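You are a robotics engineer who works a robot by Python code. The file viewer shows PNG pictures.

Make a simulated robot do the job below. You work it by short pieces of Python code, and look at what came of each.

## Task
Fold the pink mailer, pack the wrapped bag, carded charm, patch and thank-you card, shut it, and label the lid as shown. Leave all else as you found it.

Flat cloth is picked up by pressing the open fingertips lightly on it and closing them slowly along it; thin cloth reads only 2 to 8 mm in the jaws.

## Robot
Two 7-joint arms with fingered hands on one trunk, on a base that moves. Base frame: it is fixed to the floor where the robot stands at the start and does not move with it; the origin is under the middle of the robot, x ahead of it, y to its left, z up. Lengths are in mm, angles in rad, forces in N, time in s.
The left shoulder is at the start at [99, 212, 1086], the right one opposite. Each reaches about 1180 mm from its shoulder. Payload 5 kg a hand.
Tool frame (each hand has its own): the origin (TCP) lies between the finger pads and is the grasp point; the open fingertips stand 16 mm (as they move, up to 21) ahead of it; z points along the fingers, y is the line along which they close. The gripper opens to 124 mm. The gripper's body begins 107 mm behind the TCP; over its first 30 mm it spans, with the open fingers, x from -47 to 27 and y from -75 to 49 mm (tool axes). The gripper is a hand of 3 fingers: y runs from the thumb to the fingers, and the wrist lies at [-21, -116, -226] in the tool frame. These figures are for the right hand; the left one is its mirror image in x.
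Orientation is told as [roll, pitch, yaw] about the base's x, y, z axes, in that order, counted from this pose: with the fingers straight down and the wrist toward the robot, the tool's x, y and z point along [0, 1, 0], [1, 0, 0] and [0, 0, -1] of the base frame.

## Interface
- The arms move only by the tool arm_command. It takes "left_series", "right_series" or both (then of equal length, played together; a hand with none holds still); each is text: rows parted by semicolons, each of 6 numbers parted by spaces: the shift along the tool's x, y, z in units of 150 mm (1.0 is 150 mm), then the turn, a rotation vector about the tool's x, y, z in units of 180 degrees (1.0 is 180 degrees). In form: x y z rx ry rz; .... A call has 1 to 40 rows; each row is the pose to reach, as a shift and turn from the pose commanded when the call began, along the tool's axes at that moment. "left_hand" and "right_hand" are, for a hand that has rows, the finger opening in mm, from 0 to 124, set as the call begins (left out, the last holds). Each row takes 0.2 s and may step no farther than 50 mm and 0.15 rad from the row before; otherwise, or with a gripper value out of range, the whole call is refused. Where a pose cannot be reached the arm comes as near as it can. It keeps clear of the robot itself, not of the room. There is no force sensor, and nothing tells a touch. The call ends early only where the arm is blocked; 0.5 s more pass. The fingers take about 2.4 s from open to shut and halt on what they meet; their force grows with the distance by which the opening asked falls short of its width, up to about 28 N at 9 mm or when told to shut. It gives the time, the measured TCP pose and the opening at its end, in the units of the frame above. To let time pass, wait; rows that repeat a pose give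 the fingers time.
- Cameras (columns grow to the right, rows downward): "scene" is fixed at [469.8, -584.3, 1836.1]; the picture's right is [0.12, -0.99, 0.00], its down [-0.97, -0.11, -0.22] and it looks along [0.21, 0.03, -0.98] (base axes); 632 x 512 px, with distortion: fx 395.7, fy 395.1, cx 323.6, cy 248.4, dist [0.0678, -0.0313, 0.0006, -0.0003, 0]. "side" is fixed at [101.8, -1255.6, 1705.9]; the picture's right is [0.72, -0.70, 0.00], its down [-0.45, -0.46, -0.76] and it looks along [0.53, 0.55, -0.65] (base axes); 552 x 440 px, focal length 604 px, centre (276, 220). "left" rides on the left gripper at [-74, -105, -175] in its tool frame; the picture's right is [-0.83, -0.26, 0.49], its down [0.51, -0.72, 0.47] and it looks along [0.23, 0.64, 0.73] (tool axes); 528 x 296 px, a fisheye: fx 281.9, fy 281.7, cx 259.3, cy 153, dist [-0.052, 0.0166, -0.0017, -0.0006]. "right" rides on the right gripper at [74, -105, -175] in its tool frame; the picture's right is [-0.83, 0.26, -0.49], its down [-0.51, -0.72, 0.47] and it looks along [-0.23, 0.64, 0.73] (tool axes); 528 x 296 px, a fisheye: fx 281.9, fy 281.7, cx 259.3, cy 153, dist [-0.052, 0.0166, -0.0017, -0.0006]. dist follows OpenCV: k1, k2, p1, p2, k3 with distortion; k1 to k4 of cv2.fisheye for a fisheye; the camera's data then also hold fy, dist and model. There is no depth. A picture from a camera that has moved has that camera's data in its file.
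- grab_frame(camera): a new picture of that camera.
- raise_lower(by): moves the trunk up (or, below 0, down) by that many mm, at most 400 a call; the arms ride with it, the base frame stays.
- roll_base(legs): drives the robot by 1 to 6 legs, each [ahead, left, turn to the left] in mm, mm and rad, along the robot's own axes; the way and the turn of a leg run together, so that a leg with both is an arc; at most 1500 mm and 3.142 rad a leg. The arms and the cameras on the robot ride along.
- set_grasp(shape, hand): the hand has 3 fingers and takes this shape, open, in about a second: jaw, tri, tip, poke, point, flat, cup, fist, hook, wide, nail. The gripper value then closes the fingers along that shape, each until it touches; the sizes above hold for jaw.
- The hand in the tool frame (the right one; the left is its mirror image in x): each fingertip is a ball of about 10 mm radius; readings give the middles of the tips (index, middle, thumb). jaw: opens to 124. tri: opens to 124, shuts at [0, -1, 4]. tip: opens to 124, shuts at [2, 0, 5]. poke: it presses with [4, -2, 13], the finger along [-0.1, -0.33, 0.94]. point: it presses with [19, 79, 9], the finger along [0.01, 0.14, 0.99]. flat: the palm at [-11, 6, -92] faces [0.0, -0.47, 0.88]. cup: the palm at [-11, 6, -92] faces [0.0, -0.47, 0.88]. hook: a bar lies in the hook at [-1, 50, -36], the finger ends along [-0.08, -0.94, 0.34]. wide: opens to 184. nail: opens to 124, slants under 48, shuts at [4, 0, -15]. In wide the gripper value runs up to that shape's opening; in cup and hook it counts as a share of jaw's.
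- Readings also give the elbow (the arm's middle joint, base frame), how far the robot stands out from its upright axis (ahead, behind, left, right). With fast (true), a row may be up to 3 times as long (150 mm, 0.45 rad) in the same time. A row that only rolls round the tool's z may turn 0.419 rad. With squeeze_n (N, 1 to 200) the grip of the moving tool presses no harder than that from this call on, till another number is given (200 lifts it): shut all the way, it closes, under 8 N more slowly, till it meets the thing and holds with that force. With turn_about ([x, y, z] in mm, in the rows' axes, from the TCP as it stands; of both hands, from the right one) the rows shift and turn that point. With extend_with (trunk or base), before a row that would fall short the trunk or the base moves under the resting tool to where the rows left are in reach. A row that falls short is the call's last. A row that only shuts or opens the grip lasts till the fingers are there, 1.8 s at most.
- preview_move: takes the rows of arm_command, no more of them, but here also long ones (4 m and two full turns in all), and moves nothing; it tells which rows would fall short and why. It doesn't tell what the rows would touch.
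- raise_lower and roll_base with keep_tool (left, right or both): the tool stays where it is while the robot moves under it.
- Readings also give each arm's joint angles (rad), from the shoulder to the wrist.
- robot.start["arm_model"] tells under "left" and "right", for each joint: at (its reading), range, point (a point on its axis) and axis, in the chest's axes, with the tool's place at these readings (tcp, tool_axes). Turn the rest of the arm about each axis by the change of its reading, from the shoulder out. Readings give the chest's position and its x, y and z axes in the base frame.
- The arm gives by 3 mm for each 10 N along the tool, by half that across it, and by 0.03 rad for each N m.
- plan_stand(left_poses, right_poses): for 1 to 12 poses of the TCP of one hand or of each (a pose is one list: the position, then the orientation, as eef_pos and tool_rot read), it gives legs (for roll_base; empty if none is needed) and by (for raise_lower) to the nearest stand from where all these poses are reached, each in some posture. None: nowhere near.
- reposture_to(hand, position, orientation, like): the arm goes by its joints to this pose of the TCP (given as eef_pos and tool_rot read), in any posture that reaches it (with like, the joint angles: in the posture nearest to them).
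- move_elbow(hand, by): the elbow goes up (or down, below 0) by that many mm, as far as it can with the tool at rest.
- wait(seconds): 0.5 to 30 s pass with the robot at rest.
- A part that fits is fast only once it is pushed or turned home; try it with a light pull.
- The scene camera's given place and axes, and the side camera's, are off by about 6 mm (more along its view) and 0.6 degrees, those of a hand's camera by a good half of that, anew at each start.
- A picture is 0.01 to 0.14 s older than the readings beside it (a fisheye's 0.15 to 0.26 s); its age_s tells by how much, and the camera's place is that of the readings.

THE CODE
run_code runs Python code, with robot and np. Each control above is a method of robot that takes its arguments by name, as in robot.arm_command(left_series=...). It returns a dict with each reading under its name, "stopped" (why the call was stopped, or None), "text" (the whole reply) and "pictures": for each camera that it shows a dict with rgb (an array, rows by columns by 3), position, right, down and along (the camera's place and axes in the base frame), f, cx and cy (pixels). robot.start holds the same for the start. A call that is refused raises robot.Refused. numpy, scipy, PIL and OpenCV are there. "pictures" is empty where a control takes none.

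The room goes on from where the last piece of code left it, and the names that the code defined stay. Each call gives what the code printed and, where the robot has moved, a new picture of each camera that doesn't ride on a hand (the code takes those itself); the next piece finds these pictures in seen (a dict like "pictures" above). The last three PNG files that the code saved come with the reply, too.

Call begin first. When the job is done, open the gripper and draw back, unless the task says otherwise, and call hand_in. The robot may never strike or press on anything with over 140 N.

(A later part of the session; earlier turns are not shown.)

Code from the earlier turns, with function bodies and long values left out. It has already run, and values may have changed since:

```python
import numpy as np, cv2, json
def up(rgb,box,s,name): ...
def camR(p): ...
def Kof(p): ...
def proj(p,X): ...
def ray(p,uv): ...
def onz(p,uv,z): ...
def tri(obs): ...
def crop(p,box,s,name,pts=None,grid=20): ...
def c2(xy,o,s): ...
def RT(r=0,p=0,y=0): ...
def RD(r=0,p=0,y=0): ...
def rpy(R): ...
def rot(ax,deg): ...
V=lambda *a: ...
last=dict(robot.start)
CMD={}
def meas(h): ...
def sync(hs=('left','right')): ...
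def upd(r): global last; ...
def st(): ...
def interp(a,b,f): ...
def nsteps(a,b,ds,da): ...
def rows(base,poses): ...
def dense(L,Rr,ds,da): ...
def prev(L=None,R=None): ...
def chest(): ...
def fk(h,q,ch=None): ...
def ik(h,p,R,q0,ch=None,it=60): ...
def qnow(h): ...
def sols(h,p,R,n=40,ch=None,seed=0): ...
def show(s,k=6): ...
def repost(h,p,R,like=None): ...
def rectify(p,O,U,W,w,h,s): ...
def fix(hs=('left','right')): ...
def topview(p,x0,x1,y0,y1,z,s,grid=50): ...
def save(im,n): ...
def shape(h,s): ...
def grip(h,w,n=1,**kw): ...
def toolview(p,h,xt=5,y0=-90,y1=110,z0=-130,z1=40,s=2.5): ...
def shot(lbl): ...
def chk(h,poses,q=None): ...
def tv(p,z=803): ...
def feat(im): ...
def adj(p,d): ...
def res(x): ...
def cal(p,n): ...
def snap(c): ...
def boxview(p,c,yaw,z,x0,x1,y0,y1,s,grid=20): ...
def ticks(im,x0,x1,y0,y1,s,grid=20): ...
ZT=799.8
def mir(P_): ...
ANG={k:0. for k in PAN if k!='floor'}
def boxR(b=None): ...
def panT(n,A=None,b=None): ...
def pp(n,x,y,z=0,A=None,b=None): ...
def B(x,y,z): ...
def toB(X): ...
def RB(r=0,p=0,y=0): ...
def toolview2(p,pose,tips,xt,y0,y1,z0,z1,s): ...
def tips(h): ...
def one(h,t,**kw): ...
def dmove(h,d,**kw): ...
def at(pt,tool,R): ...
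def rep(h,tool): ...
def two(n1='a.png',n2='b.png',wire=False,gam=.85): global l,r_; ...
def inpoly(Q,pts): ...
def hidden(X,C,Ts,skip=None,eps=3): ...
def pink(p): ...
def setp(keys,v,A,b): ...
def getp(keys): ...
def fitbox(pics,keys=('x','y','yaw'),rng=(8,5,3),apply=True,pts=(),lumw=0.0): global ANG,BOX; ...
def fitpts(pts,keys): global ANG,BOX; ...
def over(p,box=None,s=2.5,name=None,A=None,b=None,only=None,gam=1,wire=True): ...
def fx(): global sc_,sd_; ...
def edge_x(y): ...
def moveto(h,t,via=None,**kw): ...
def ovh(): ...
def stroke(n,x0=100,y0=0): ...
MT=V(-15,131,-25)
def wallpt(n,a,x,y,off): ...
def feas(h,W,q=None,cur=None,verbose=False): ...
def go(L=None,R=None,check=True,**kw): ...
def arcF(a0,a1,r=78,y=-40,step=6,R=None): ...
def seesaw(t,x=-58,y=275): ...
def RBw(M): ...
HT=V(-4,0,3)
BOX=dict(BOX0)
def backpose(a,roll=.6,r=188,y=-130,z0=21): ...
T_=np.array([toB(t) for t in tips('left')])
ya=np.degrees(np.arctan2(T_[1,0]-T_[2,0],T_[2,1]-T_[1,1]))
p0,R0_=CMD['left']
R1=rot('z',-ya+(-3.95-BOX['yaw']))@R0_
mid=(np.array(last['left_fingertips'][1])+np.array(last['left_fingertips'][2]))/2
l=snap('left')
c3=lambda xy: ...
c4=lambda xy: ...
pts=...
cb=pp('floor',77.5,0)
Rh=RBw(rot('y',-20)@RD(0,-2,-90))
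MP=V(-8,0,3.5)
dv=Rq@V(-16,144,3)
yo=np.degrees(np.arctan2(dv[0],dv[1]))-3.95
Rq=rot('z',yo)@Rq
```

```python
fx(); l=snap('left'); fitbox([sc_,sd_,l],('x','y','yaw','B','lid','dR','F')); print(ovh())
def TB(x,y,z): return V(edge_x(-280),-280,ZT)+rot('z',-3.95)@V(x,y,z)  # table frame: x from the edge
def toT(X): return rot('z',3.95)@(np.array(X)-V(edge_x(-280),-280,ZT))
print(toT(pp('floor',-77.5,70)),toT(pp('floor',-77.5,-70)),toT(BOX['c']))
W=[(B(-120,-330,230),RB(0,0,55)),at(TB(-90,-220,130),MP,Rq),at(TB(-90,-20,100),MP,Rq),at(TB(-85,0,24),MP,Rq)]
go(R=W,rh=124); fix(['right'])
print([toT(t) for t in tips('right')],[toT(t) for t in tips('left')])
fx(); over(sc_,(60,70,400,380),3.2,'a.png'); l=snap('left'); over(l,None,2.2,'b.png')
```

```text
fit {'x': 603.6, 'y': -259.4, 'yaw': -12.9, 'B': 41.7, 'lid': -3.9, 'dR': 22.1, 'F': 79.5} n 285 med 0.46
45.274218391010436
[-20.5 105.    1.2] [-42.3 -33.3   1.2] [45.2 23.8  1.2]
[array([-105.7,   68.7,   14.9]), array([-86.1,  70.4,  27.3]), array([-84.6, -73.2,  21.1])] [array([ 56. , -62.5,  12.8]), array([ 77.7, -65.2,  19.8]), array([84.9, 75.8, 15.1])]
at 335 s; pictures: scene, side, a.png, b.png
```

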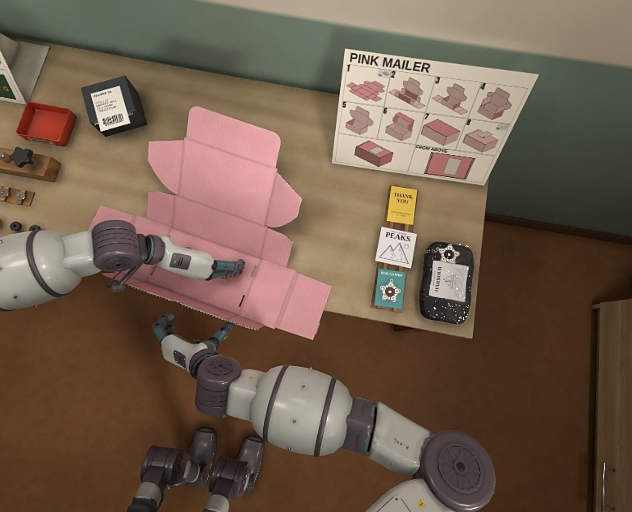

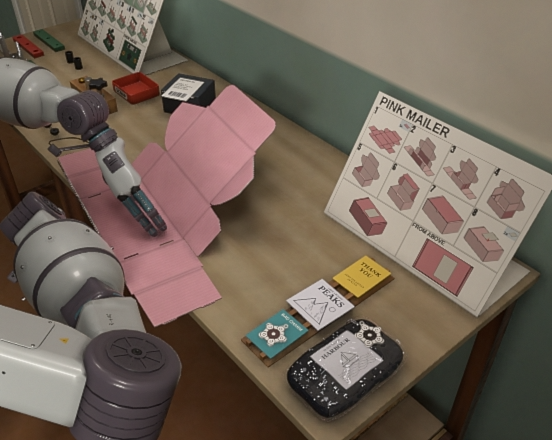

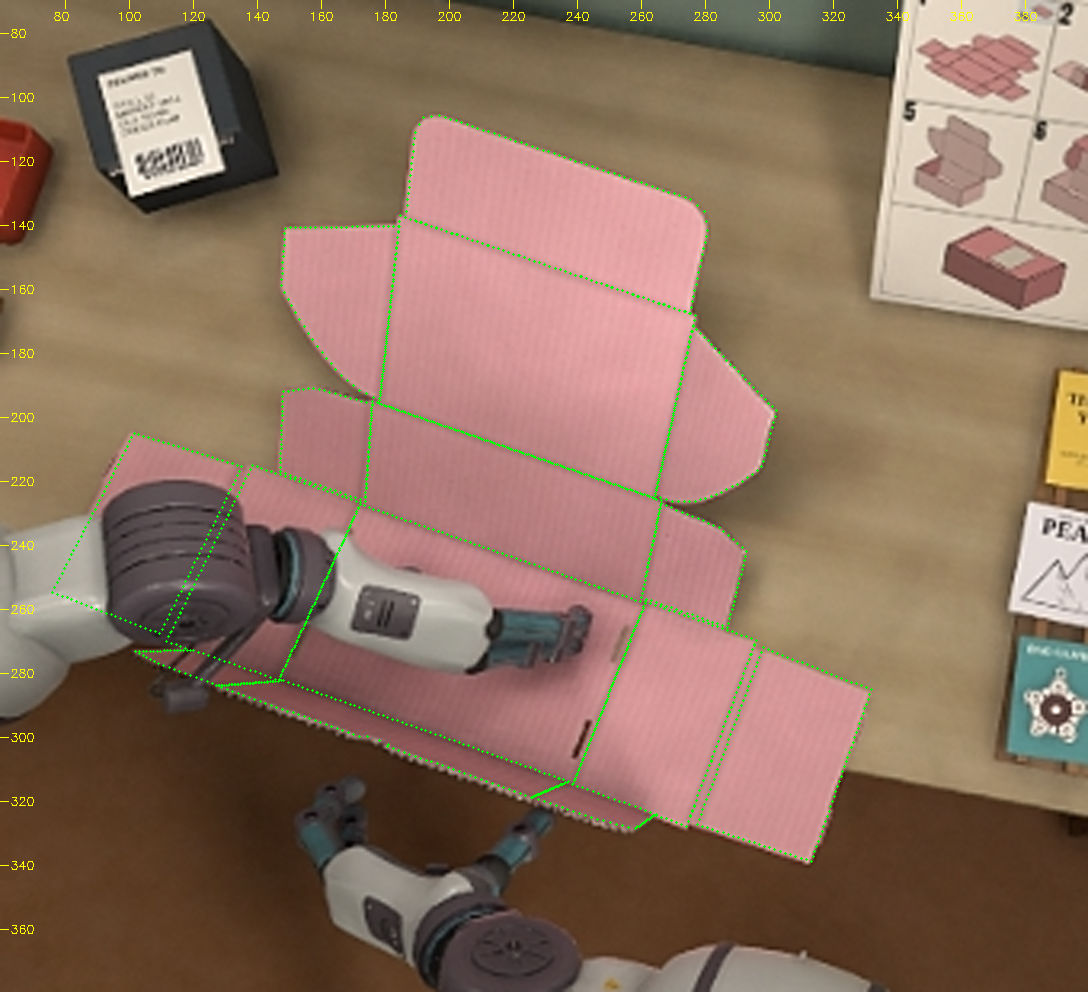

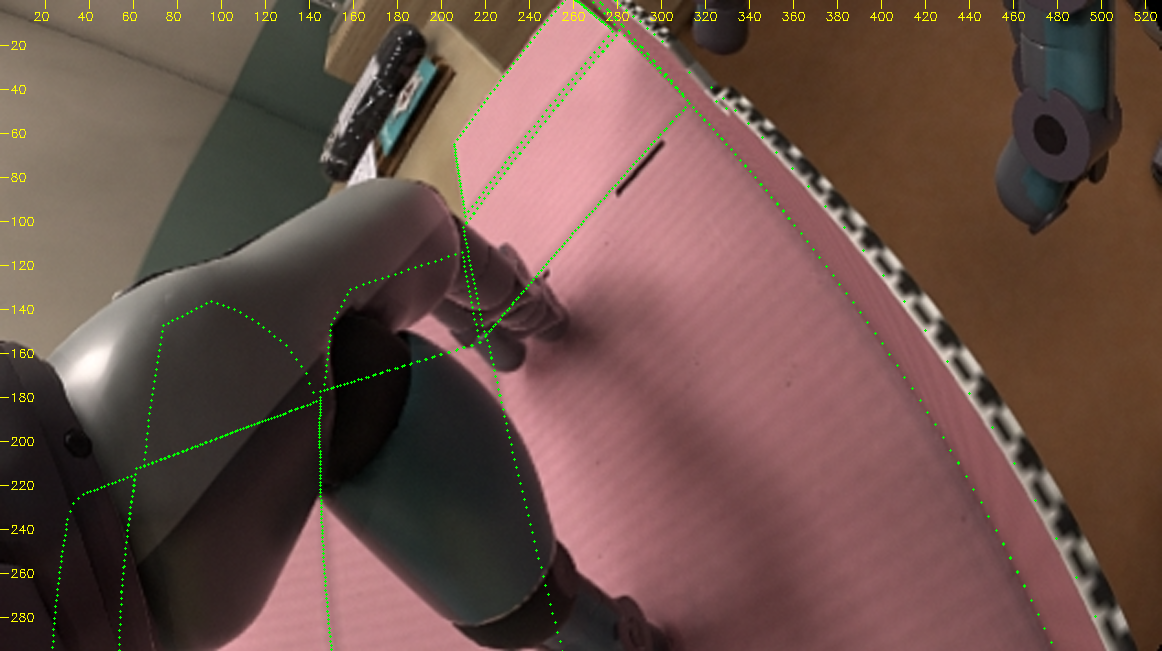

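```python
Rh2=rot('z',-3.95)@rot('y',-20)@RD(0,-2,-90)
go(L=at(B(22,-10,17),HT,Rh),R=at(TB(-64,0,24),MP,Rq),ds=6)
go(L=at(TB(112,14,17),HT,Rh2),R=at(TB(0,0,24),MP,Rq),ds=6)
go(L=at(TB(112,14,8),HT,Rh2),ds=5)
go(R=[at(TB(-60,-40,40),MP,Rq),at(TB(-70,-220,130),MP,Rq)])
BOX['c']=TB(92,24,1.2); BOX['yaw']=-4
fx(); l=snap('left'); fitbox([sc_,sd_,l],('x','y','yaw','B','lid','dR','F')); print(ovh()); over(sc_,(60,70,400,380),3.2,'a.png')
```

```text
fit {'x': 650.7, 'y': -274.2, 'yaw': -3.2, 'B': 41.5, 'lid': -2.7, 'dR': 20.6, 'F': 80.7} n 599 med 0.59
93.42117429666155
at 345 s; pictures: scene, side, a.png
```

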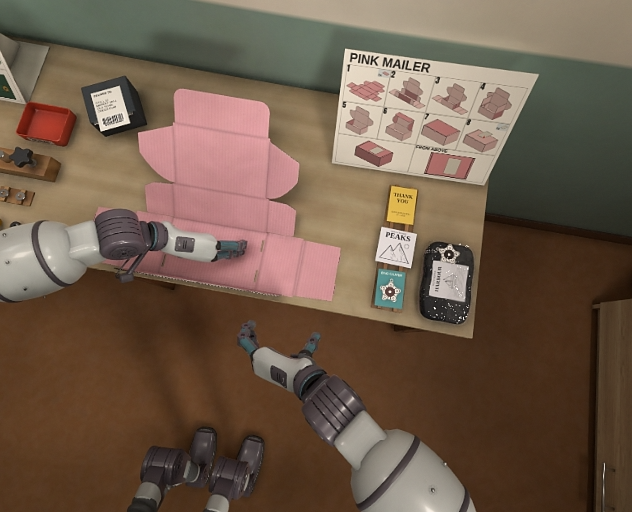

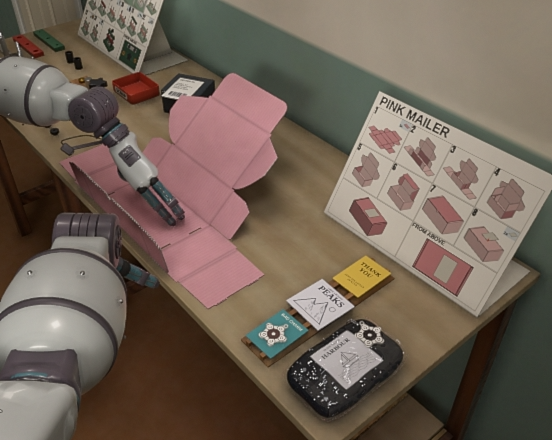

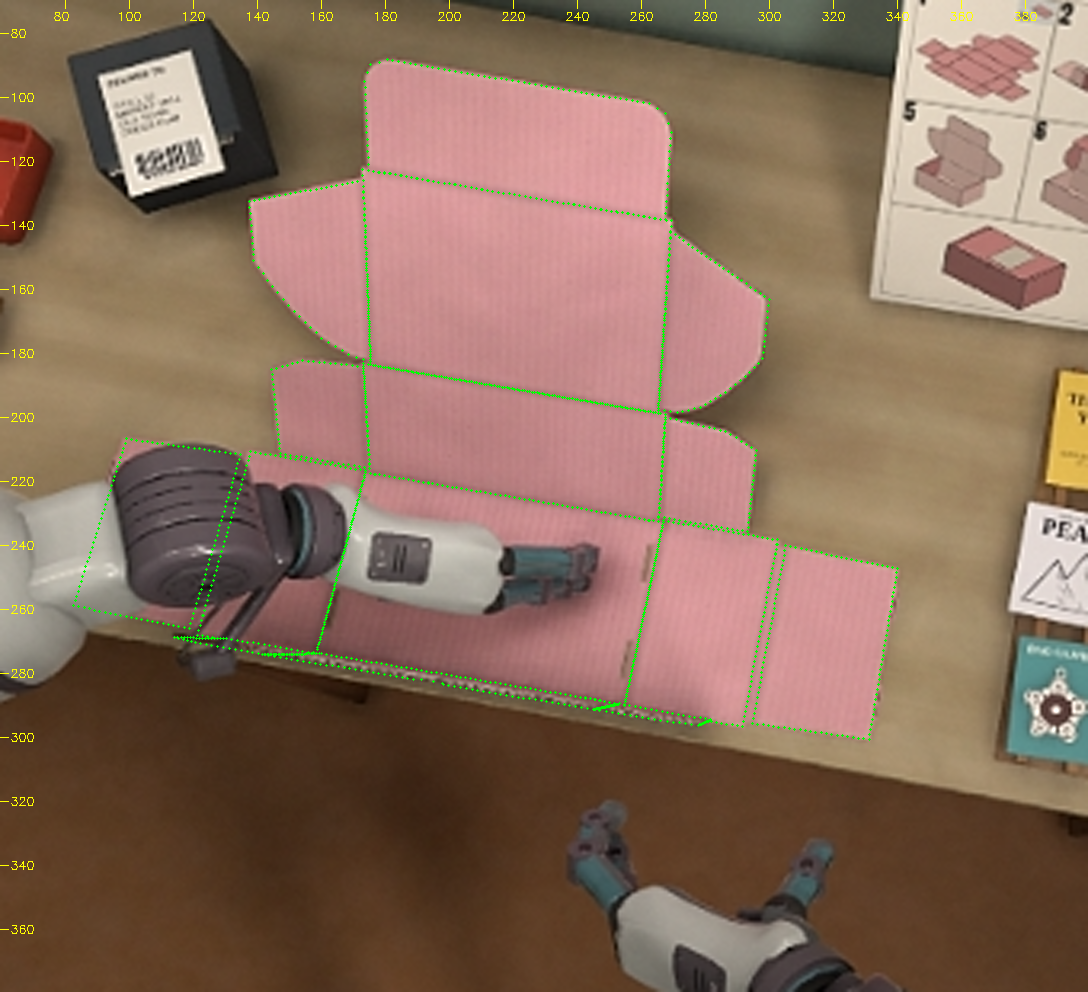

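```python
Rr=RB(0,1,30)
go(R=[at(TB(-50,-300,150),MP,RB(0,0,60)),(B(0,-282,120),Rr),(B(0,-282,35),Rr)],rh=100); fix(['right'])
go(R=(B(0,-282,12),Rr),ds=6); st(); print(last['right_fingertips'])
go(L=[at(B(22,0,60),HT,Rh2),(B(0,30,200),RB(0,0,-60)),(B(120,0,290),RB(0,0,-15))],lh=100)
fx(); l=snap('left'); fitbox([sc_,sd_,l],('x','y','yaw','B','lid','dR','F')); print(last['left_fingertips'],toB(pp('tuck',405,0)))
FT=V(4,60,5)
def hook(a,dl=10):
    A=dict(ANG); A['B']=a; A['lid']=dl; A['tuck']=dl/3
    if a+dl<90: p=toB(pp('tuck',405,0,0,A))+V(12,0,-24)
    else: p=toB(pp('tuck',381,0,-12,A))
    return at(B(*p),FT,RB(0,0,-10))
e=toB(pp('tuck',405,0))
W0=[at(B(e[0]+25,0,e[2]+50),FT,RB(0,0,-10)),at(B(e[0]+25,0,e[2]-24),FT,RB(0,0,-10))]
print(feas('left',W0+[hook(a) for a in range(42,130,5)],verbose=True))
```

```text
left [ 671.8 -274.2  816.8] [ 20.3  -1.2 -94.9] w 109.8 jaw err [-0.5 -0.4  4.8] 0.8
right [ 635.9 -554.7  816.6] [-0.3 -0.3 26.9] w 98.7 jaw err [1.  1.1 4.8] 1.4
t 353.8 stopped None
[[8.4, 59.1, 4.6], [-16.1, 57.6, 4.4], [-0.5, -60.6, 3.5]]
fit {'x': 650.1, 'y': -273.6, 'yaw': -3.1, 'B': 40.2, 'lid': -1.0, 'dR': 20.6, 'F': 83.2} n 539 med 0.53
[[-8.1, 59.2, 5.0], [16.3, 59.1, 4.7], [0.5, -61.1, 3.0]] [330.4  -0.  209.3]
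left ok margin 0.08 lowest elbow 1192 [2.12, 0.7, -1.47, 2.44, 1.04, -1.62, 1.53]
True
at 358 s; pictures: scene, side
```

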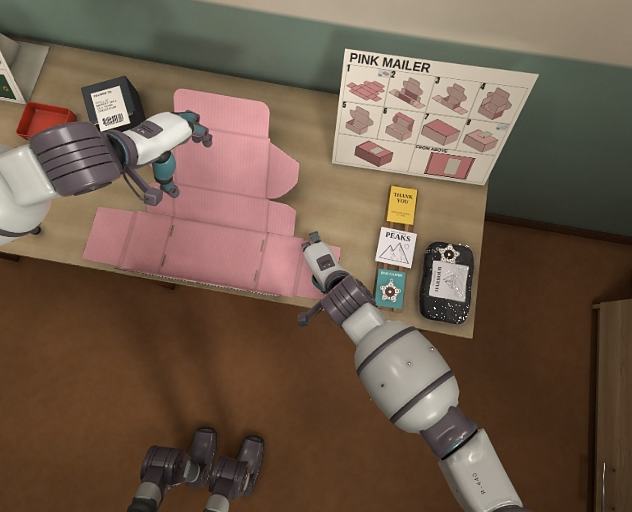

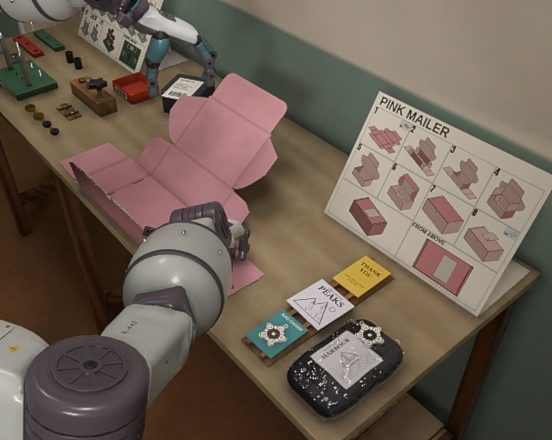

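```python
go(L=W0,ds=25); fix(['left'])
go(L=[hook(a,min(8,(a-40)*.4)) for a in range(40,106,5)],ds=22)
ANG.update(B=105,lid=8,tuck=2); fx(); l=snap('left'); r_=snap('right'); fitbox([sc_,sd_],('x','y','yaw','B','lid','tuck','dR','F')); over(sc_,(40,130,400,400),3.2,'a.png'); over(sd_,(10,0,360,340),3.2,'c.png'); over(r_,None,2.2,'b.png')
```

```text
fit {'x': 648.6, 'y': -271.5, 'yaw': -3.4, 'B': 102.0, 'lid': 9.9, 'tuck': 9.6, 'dR': 29.0, 'F': 84.9} n 544 med 0.37
at 368 s; pictures: scene, side, a.png, c.png, b.png
```

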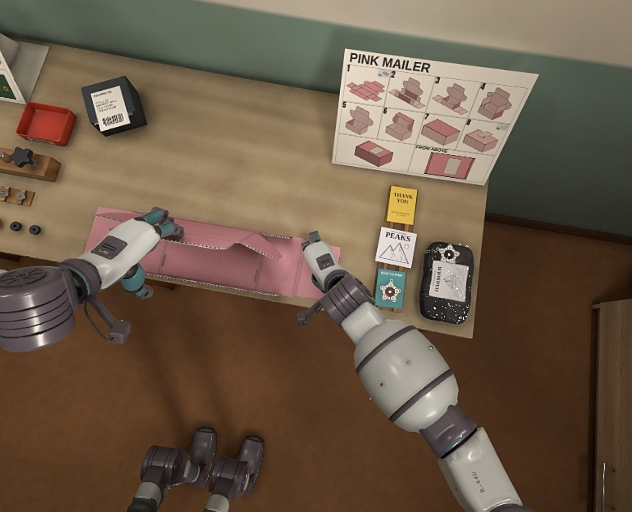

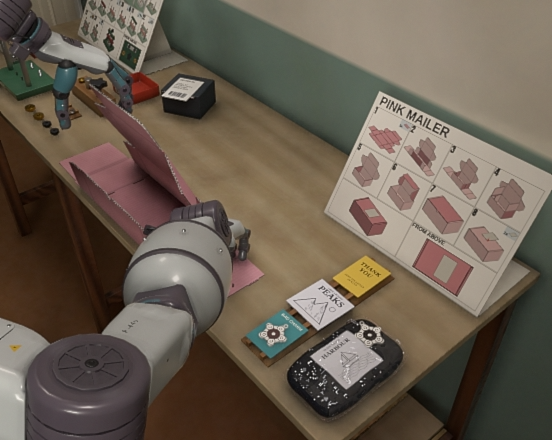

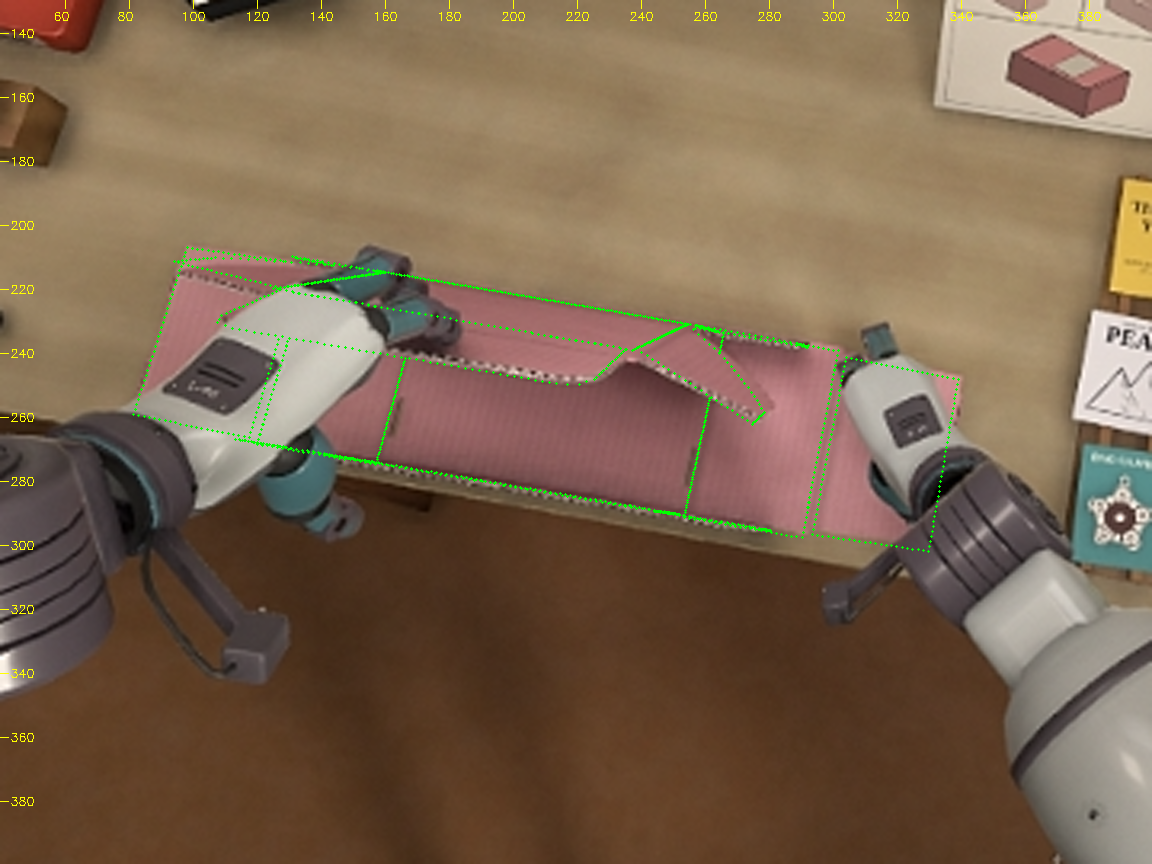

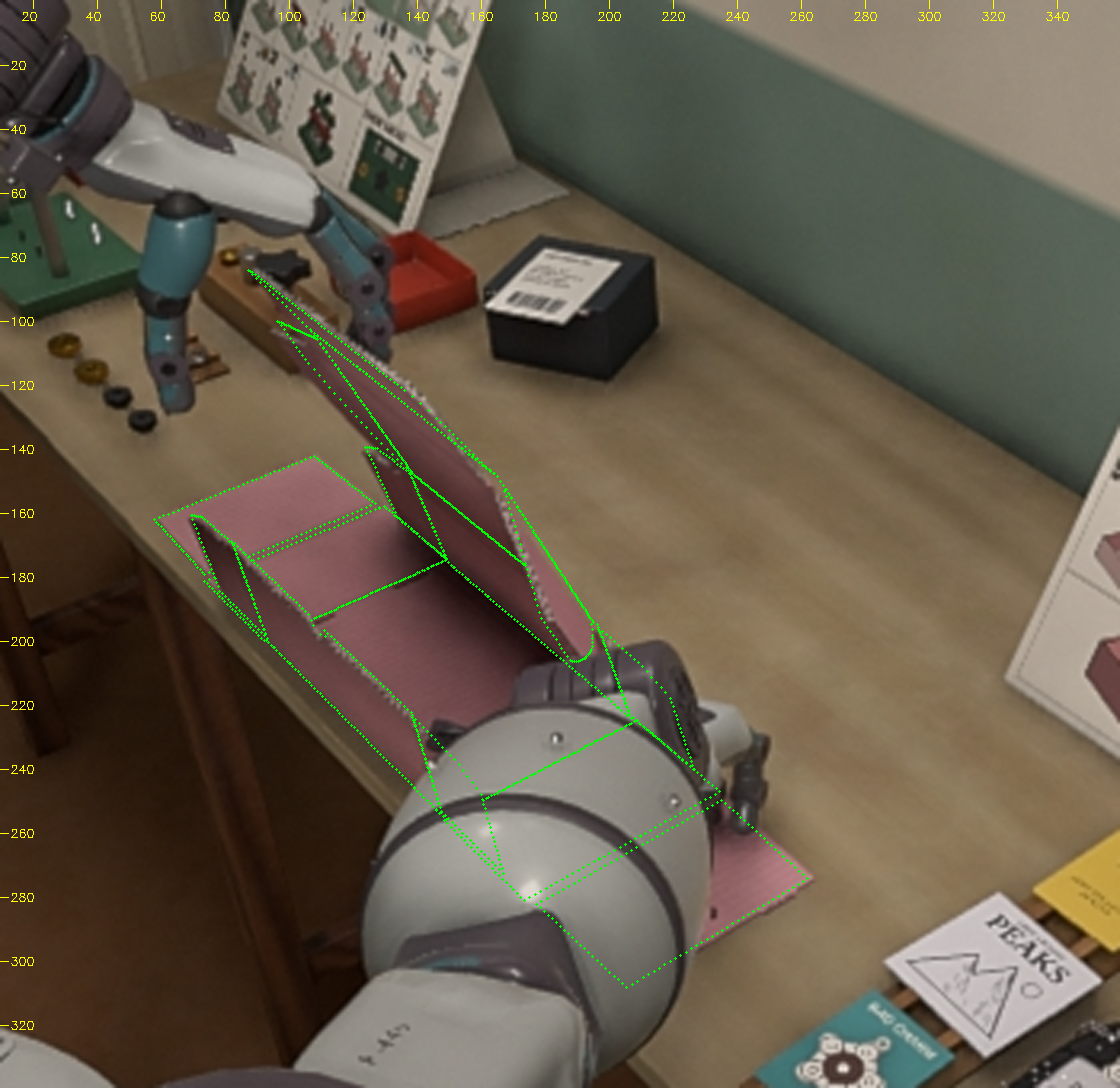

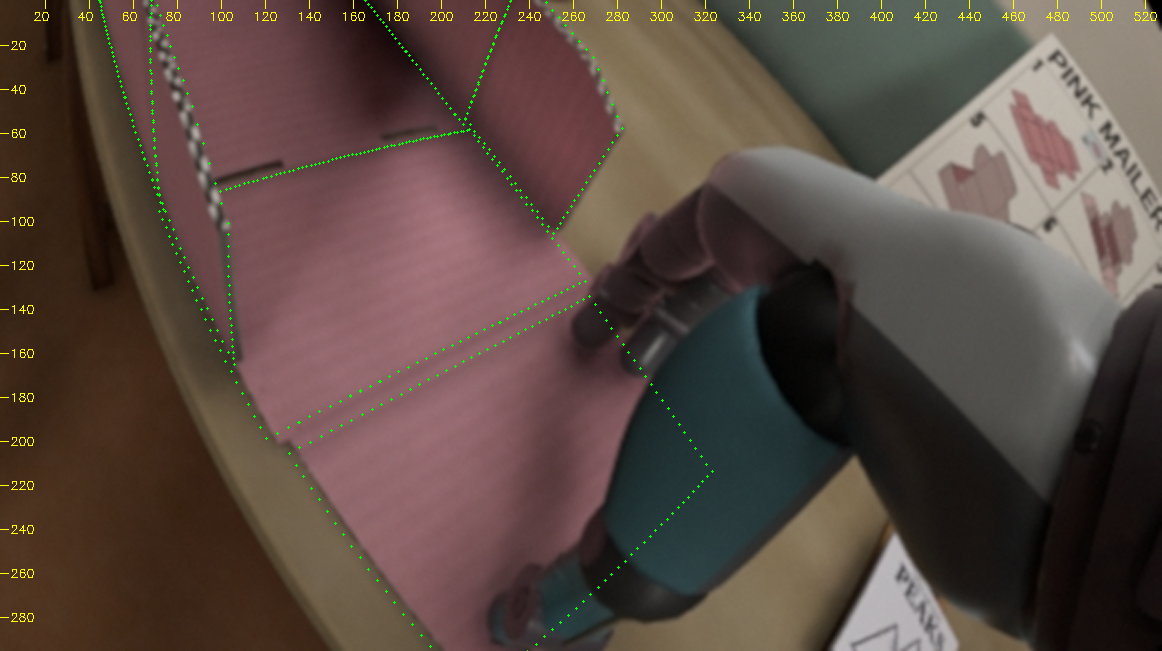

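```python
go(L=[hook(a,dl) for a,dl in((110,9),(115,11),(120,12),(124,13))],ds=18)
ANG.update(B=124,lid=12,tuck=5); fx(); r_=snap('right'); fitbox([sc_,sd_,r_],('x','y','yaw','B','lid','tuck','dR','F')); over(sd_,(10,0,360,340),3.2,'c.png')
upd(robot.wait(seconds=2))
go(L=[hook(a,dl) for a,dl in((120,10),(115,8),(110,6),(105,4),(100,2),(95,0),(90,0),(85,0),(80,0),(75,0))],ds=22)
ANG.update(B=90,lid=2,tuck=0); fx(); l=snap('left'); r_=snap('right'); fitbox([sc_,sd_,r_,l],('x','y','yaw','B','lid','tuck','dR','F')); over(sc_,(40,130,400,400),3.2,'a.png'); over(sd_,(10,0,360,340),3.2,'b.png')
```

```text
fit {'x': 650.6, 'y': -271.1, 'yaw': -3.3, 'B': 121.8, 'lid': 18.5, 'tuck': -3.0, 'dR': 23.1, 'F': 81.5} n 484 med 0.31
fit {'x': 649.5, 'y': -272.5, 'yaw': -3.1, 'B': 89.5, 'lid': 2.1, 'tuck': 2.5, 'dR': 23.7, 'F': 83.2} n 630 med 0.45
at 376 s; pictures: scene, side, c.png, a.png, b.png
```

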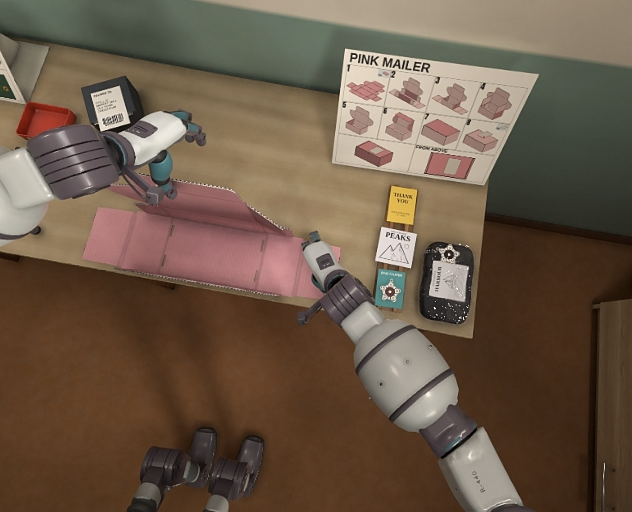

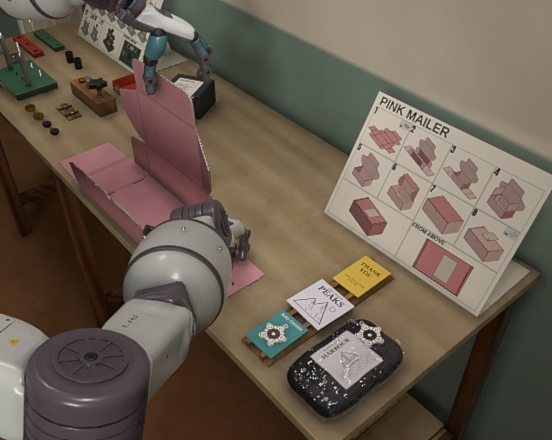

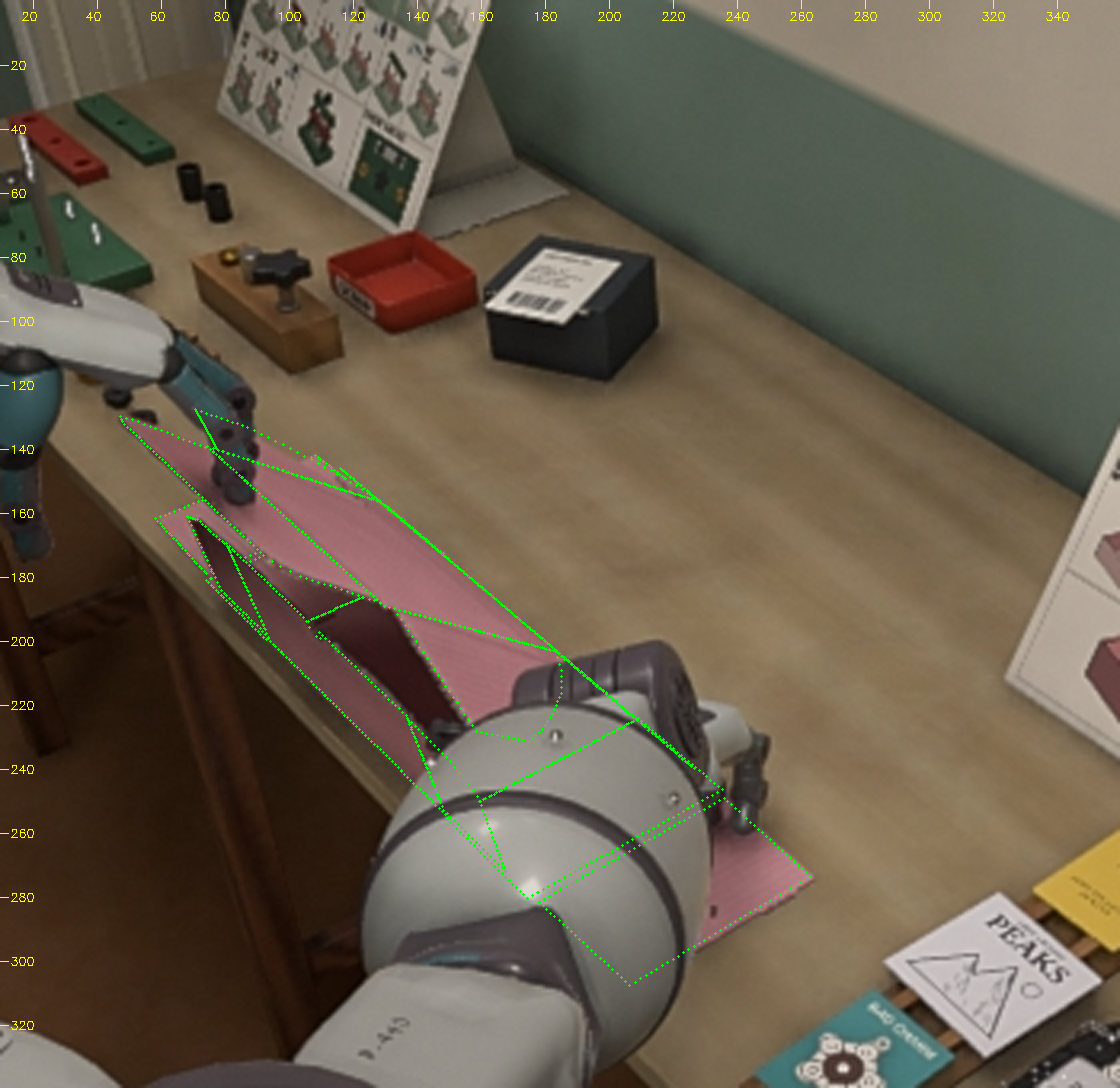

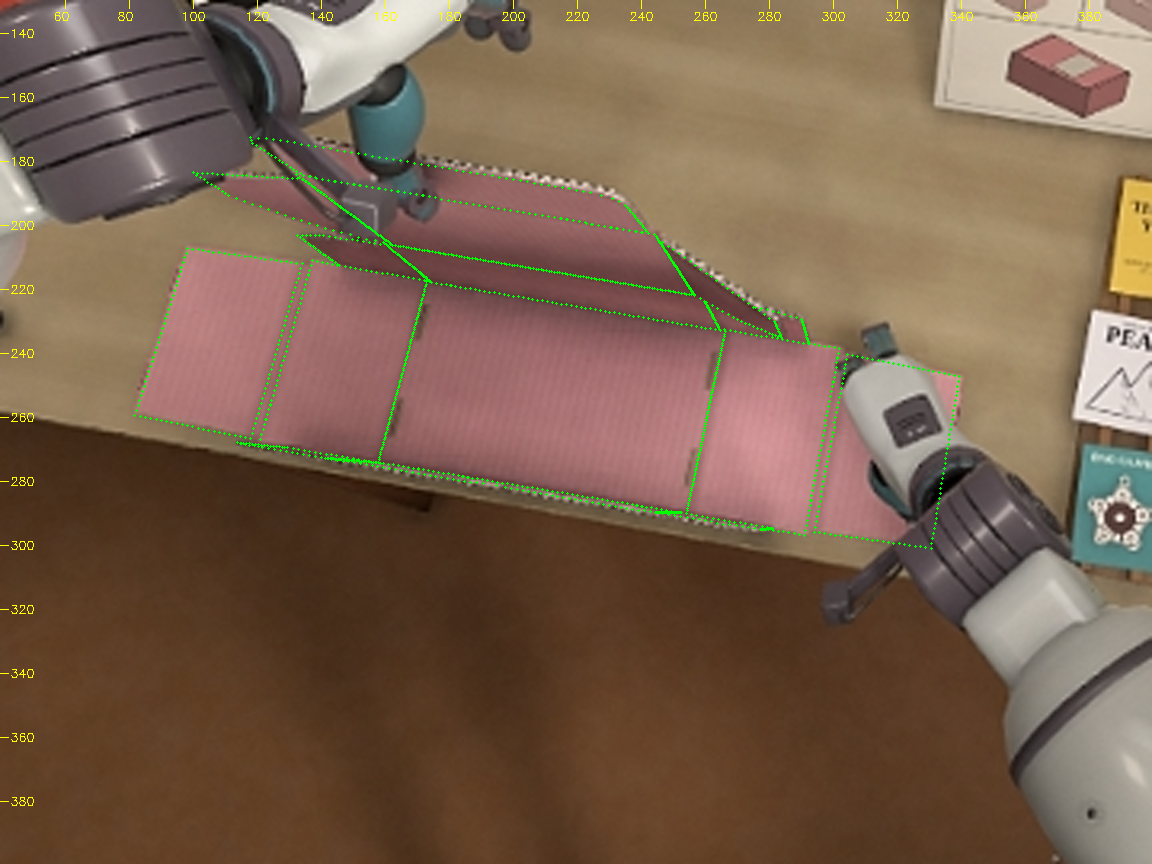

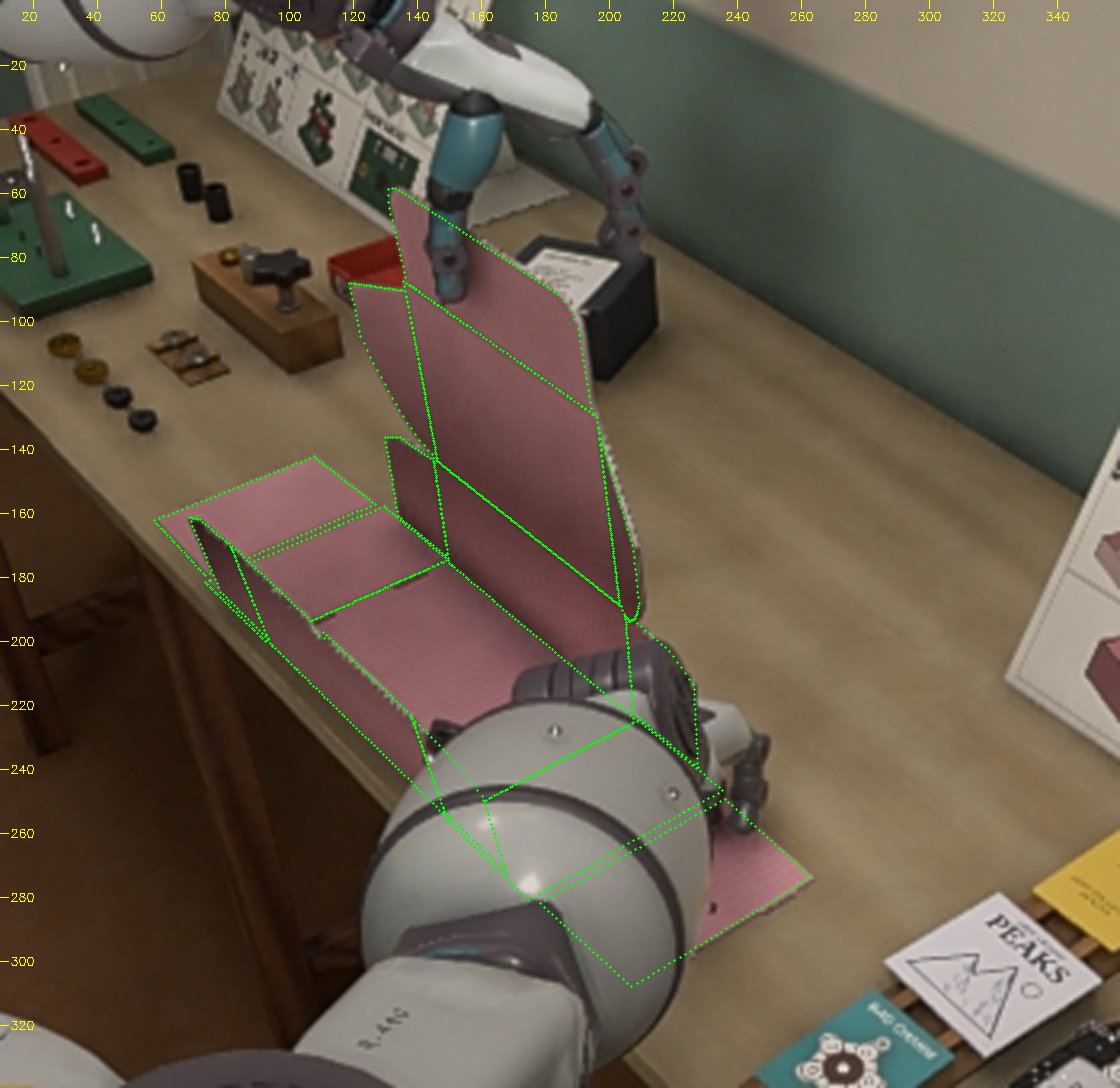

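```python
p0,R0_=CMD['left']
go(L=[(p0+V(-30,0,0),R0_),(p0+V(-30,0,85),R0_),(B(-80,120,380),RB(0,0,-20)),(B(-150,200,230),RB(0,-10,-30))])
shape('left','flat')
ML=V(15,131,-25); Rpl=RB(0,-20,-30)
fx(); fitbox([sc_,sd_],('x','y','yaw','B','lid','tuck','dR','F'))
W=[at(B(-135,150,110),ML,Rpl),at(wallpt('F',62,-155.5,20,-11),ML,Rpl)]
go(L=W); fix(['left'])
go(L=[at(wallpt('F',a,-155.5,-20,-11),ML,Rpl) for a in (70,80,88,96,104,112,118,123)],ds=12)
ANG['F']=123; fx(); r_=snap('right'); fitbox([sc_,sd_,r_],('x','y','yaw','B','lid','F')); upd(robot.wait(seconds=1.5))
go(L=[at(wallpt('F',a,-155.5,-20,-11),ML,Rpl) for a in (115,105,95,85,75,65)],ds=14)
ANG['F']=88; fx(); r_=snap('right'); l=snap('left'); fitbox([sc_,sd_,r_],('x','y','yaw','B','lid','F')); over(r_,None,2.2,'a.png'); over(sc_,(40,130,400,400),3.2,'b.png')
```

```text
fit {'x': 648.8, 'y': -274.8, 'yaw': -3.2, 'B': 89.5, 'lid': 1.7, 'tuck': 2.5, 'dR': 24.6, 'F': 84.1} n 520 med 0.26
infeasible left waypoint 0 [1.78, 1.42, -1.42, 2.51, 0.84, -0.82, 0.81]
Traceback (most recent call last):
  File "code54", line 8, in <module>
    go(L=W); fix(['left'])
    ~~^^^^^
  File "code35", line 17, in go
    if w is not None and not feas(h,w): raise RuntimeError('not moved')
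                                        ^^^^^^^^^^^^^^^^^^^^^^^^^^^^^^^
RuntimeError: not moved
at 381 s; pictures: scene, side
```

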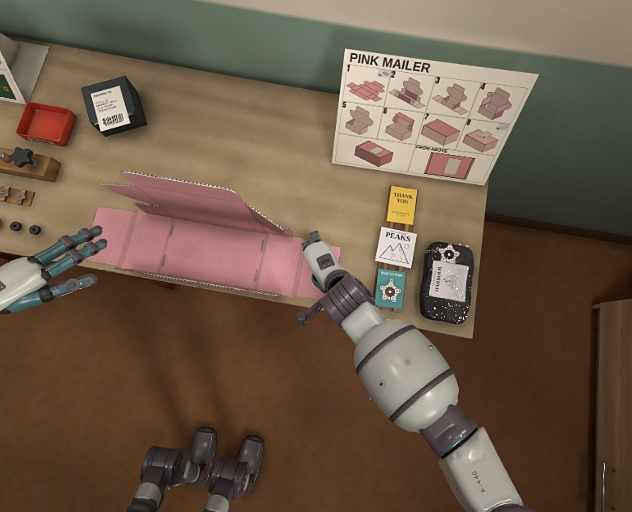

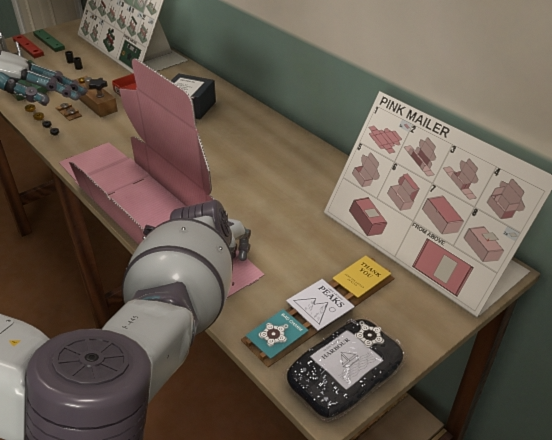

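```python
Rpl=RB(0,-3,-45)
W=[at(B(-70,20,190),ML,Rpl),at(B(-120,-10,135),ML,Rpl),at(wallpt('F',68,-155.5,-20,-11),ML,Rpl)]
go(L=W); fix(['left'])
go(L=[at(wallpt('F',a,-155.5,-20,-11),ML,Rpl) for a in (74,80,88,96,104,112,118,123)],ds=12)
ANG['F']=123; fx(); r_=snap('right'); fitbox([sc_,sd_,r_],('x','y','yaw','B','lid','F')); upd(robot.wait(seconds=1.5))
go(L=[at(wallpt('F',a,-155.5,-20,-11),ML,Rpl) for a in (115,105,95,85,75,68)],ds=14)
ANG['F']=88; fx(); r_=snap('right'); l=snap('left'); fitbox([sc_,sd_,r_],('x','y','yaw','B','lid','F')); over(r_,None,2.2,'a.png'); over(sc_,(40,130,400,400),3.2,'b.png')
```

```text
fit {'x': 661.6, 'y': -273.1, 'yaw': -5.9, 'B': 102.3, 'lid': -17.8, 'F': 114.7} n 484 med 0.33
fit {'x': 662.4, 'y': -270.9, 'yaw': -6.0, 'B': 90.6, 'lid': -0.7, 'F': 85.3} n 566 med 0.34
at 390 s; pictures: scene, side, a.png, b.png
```

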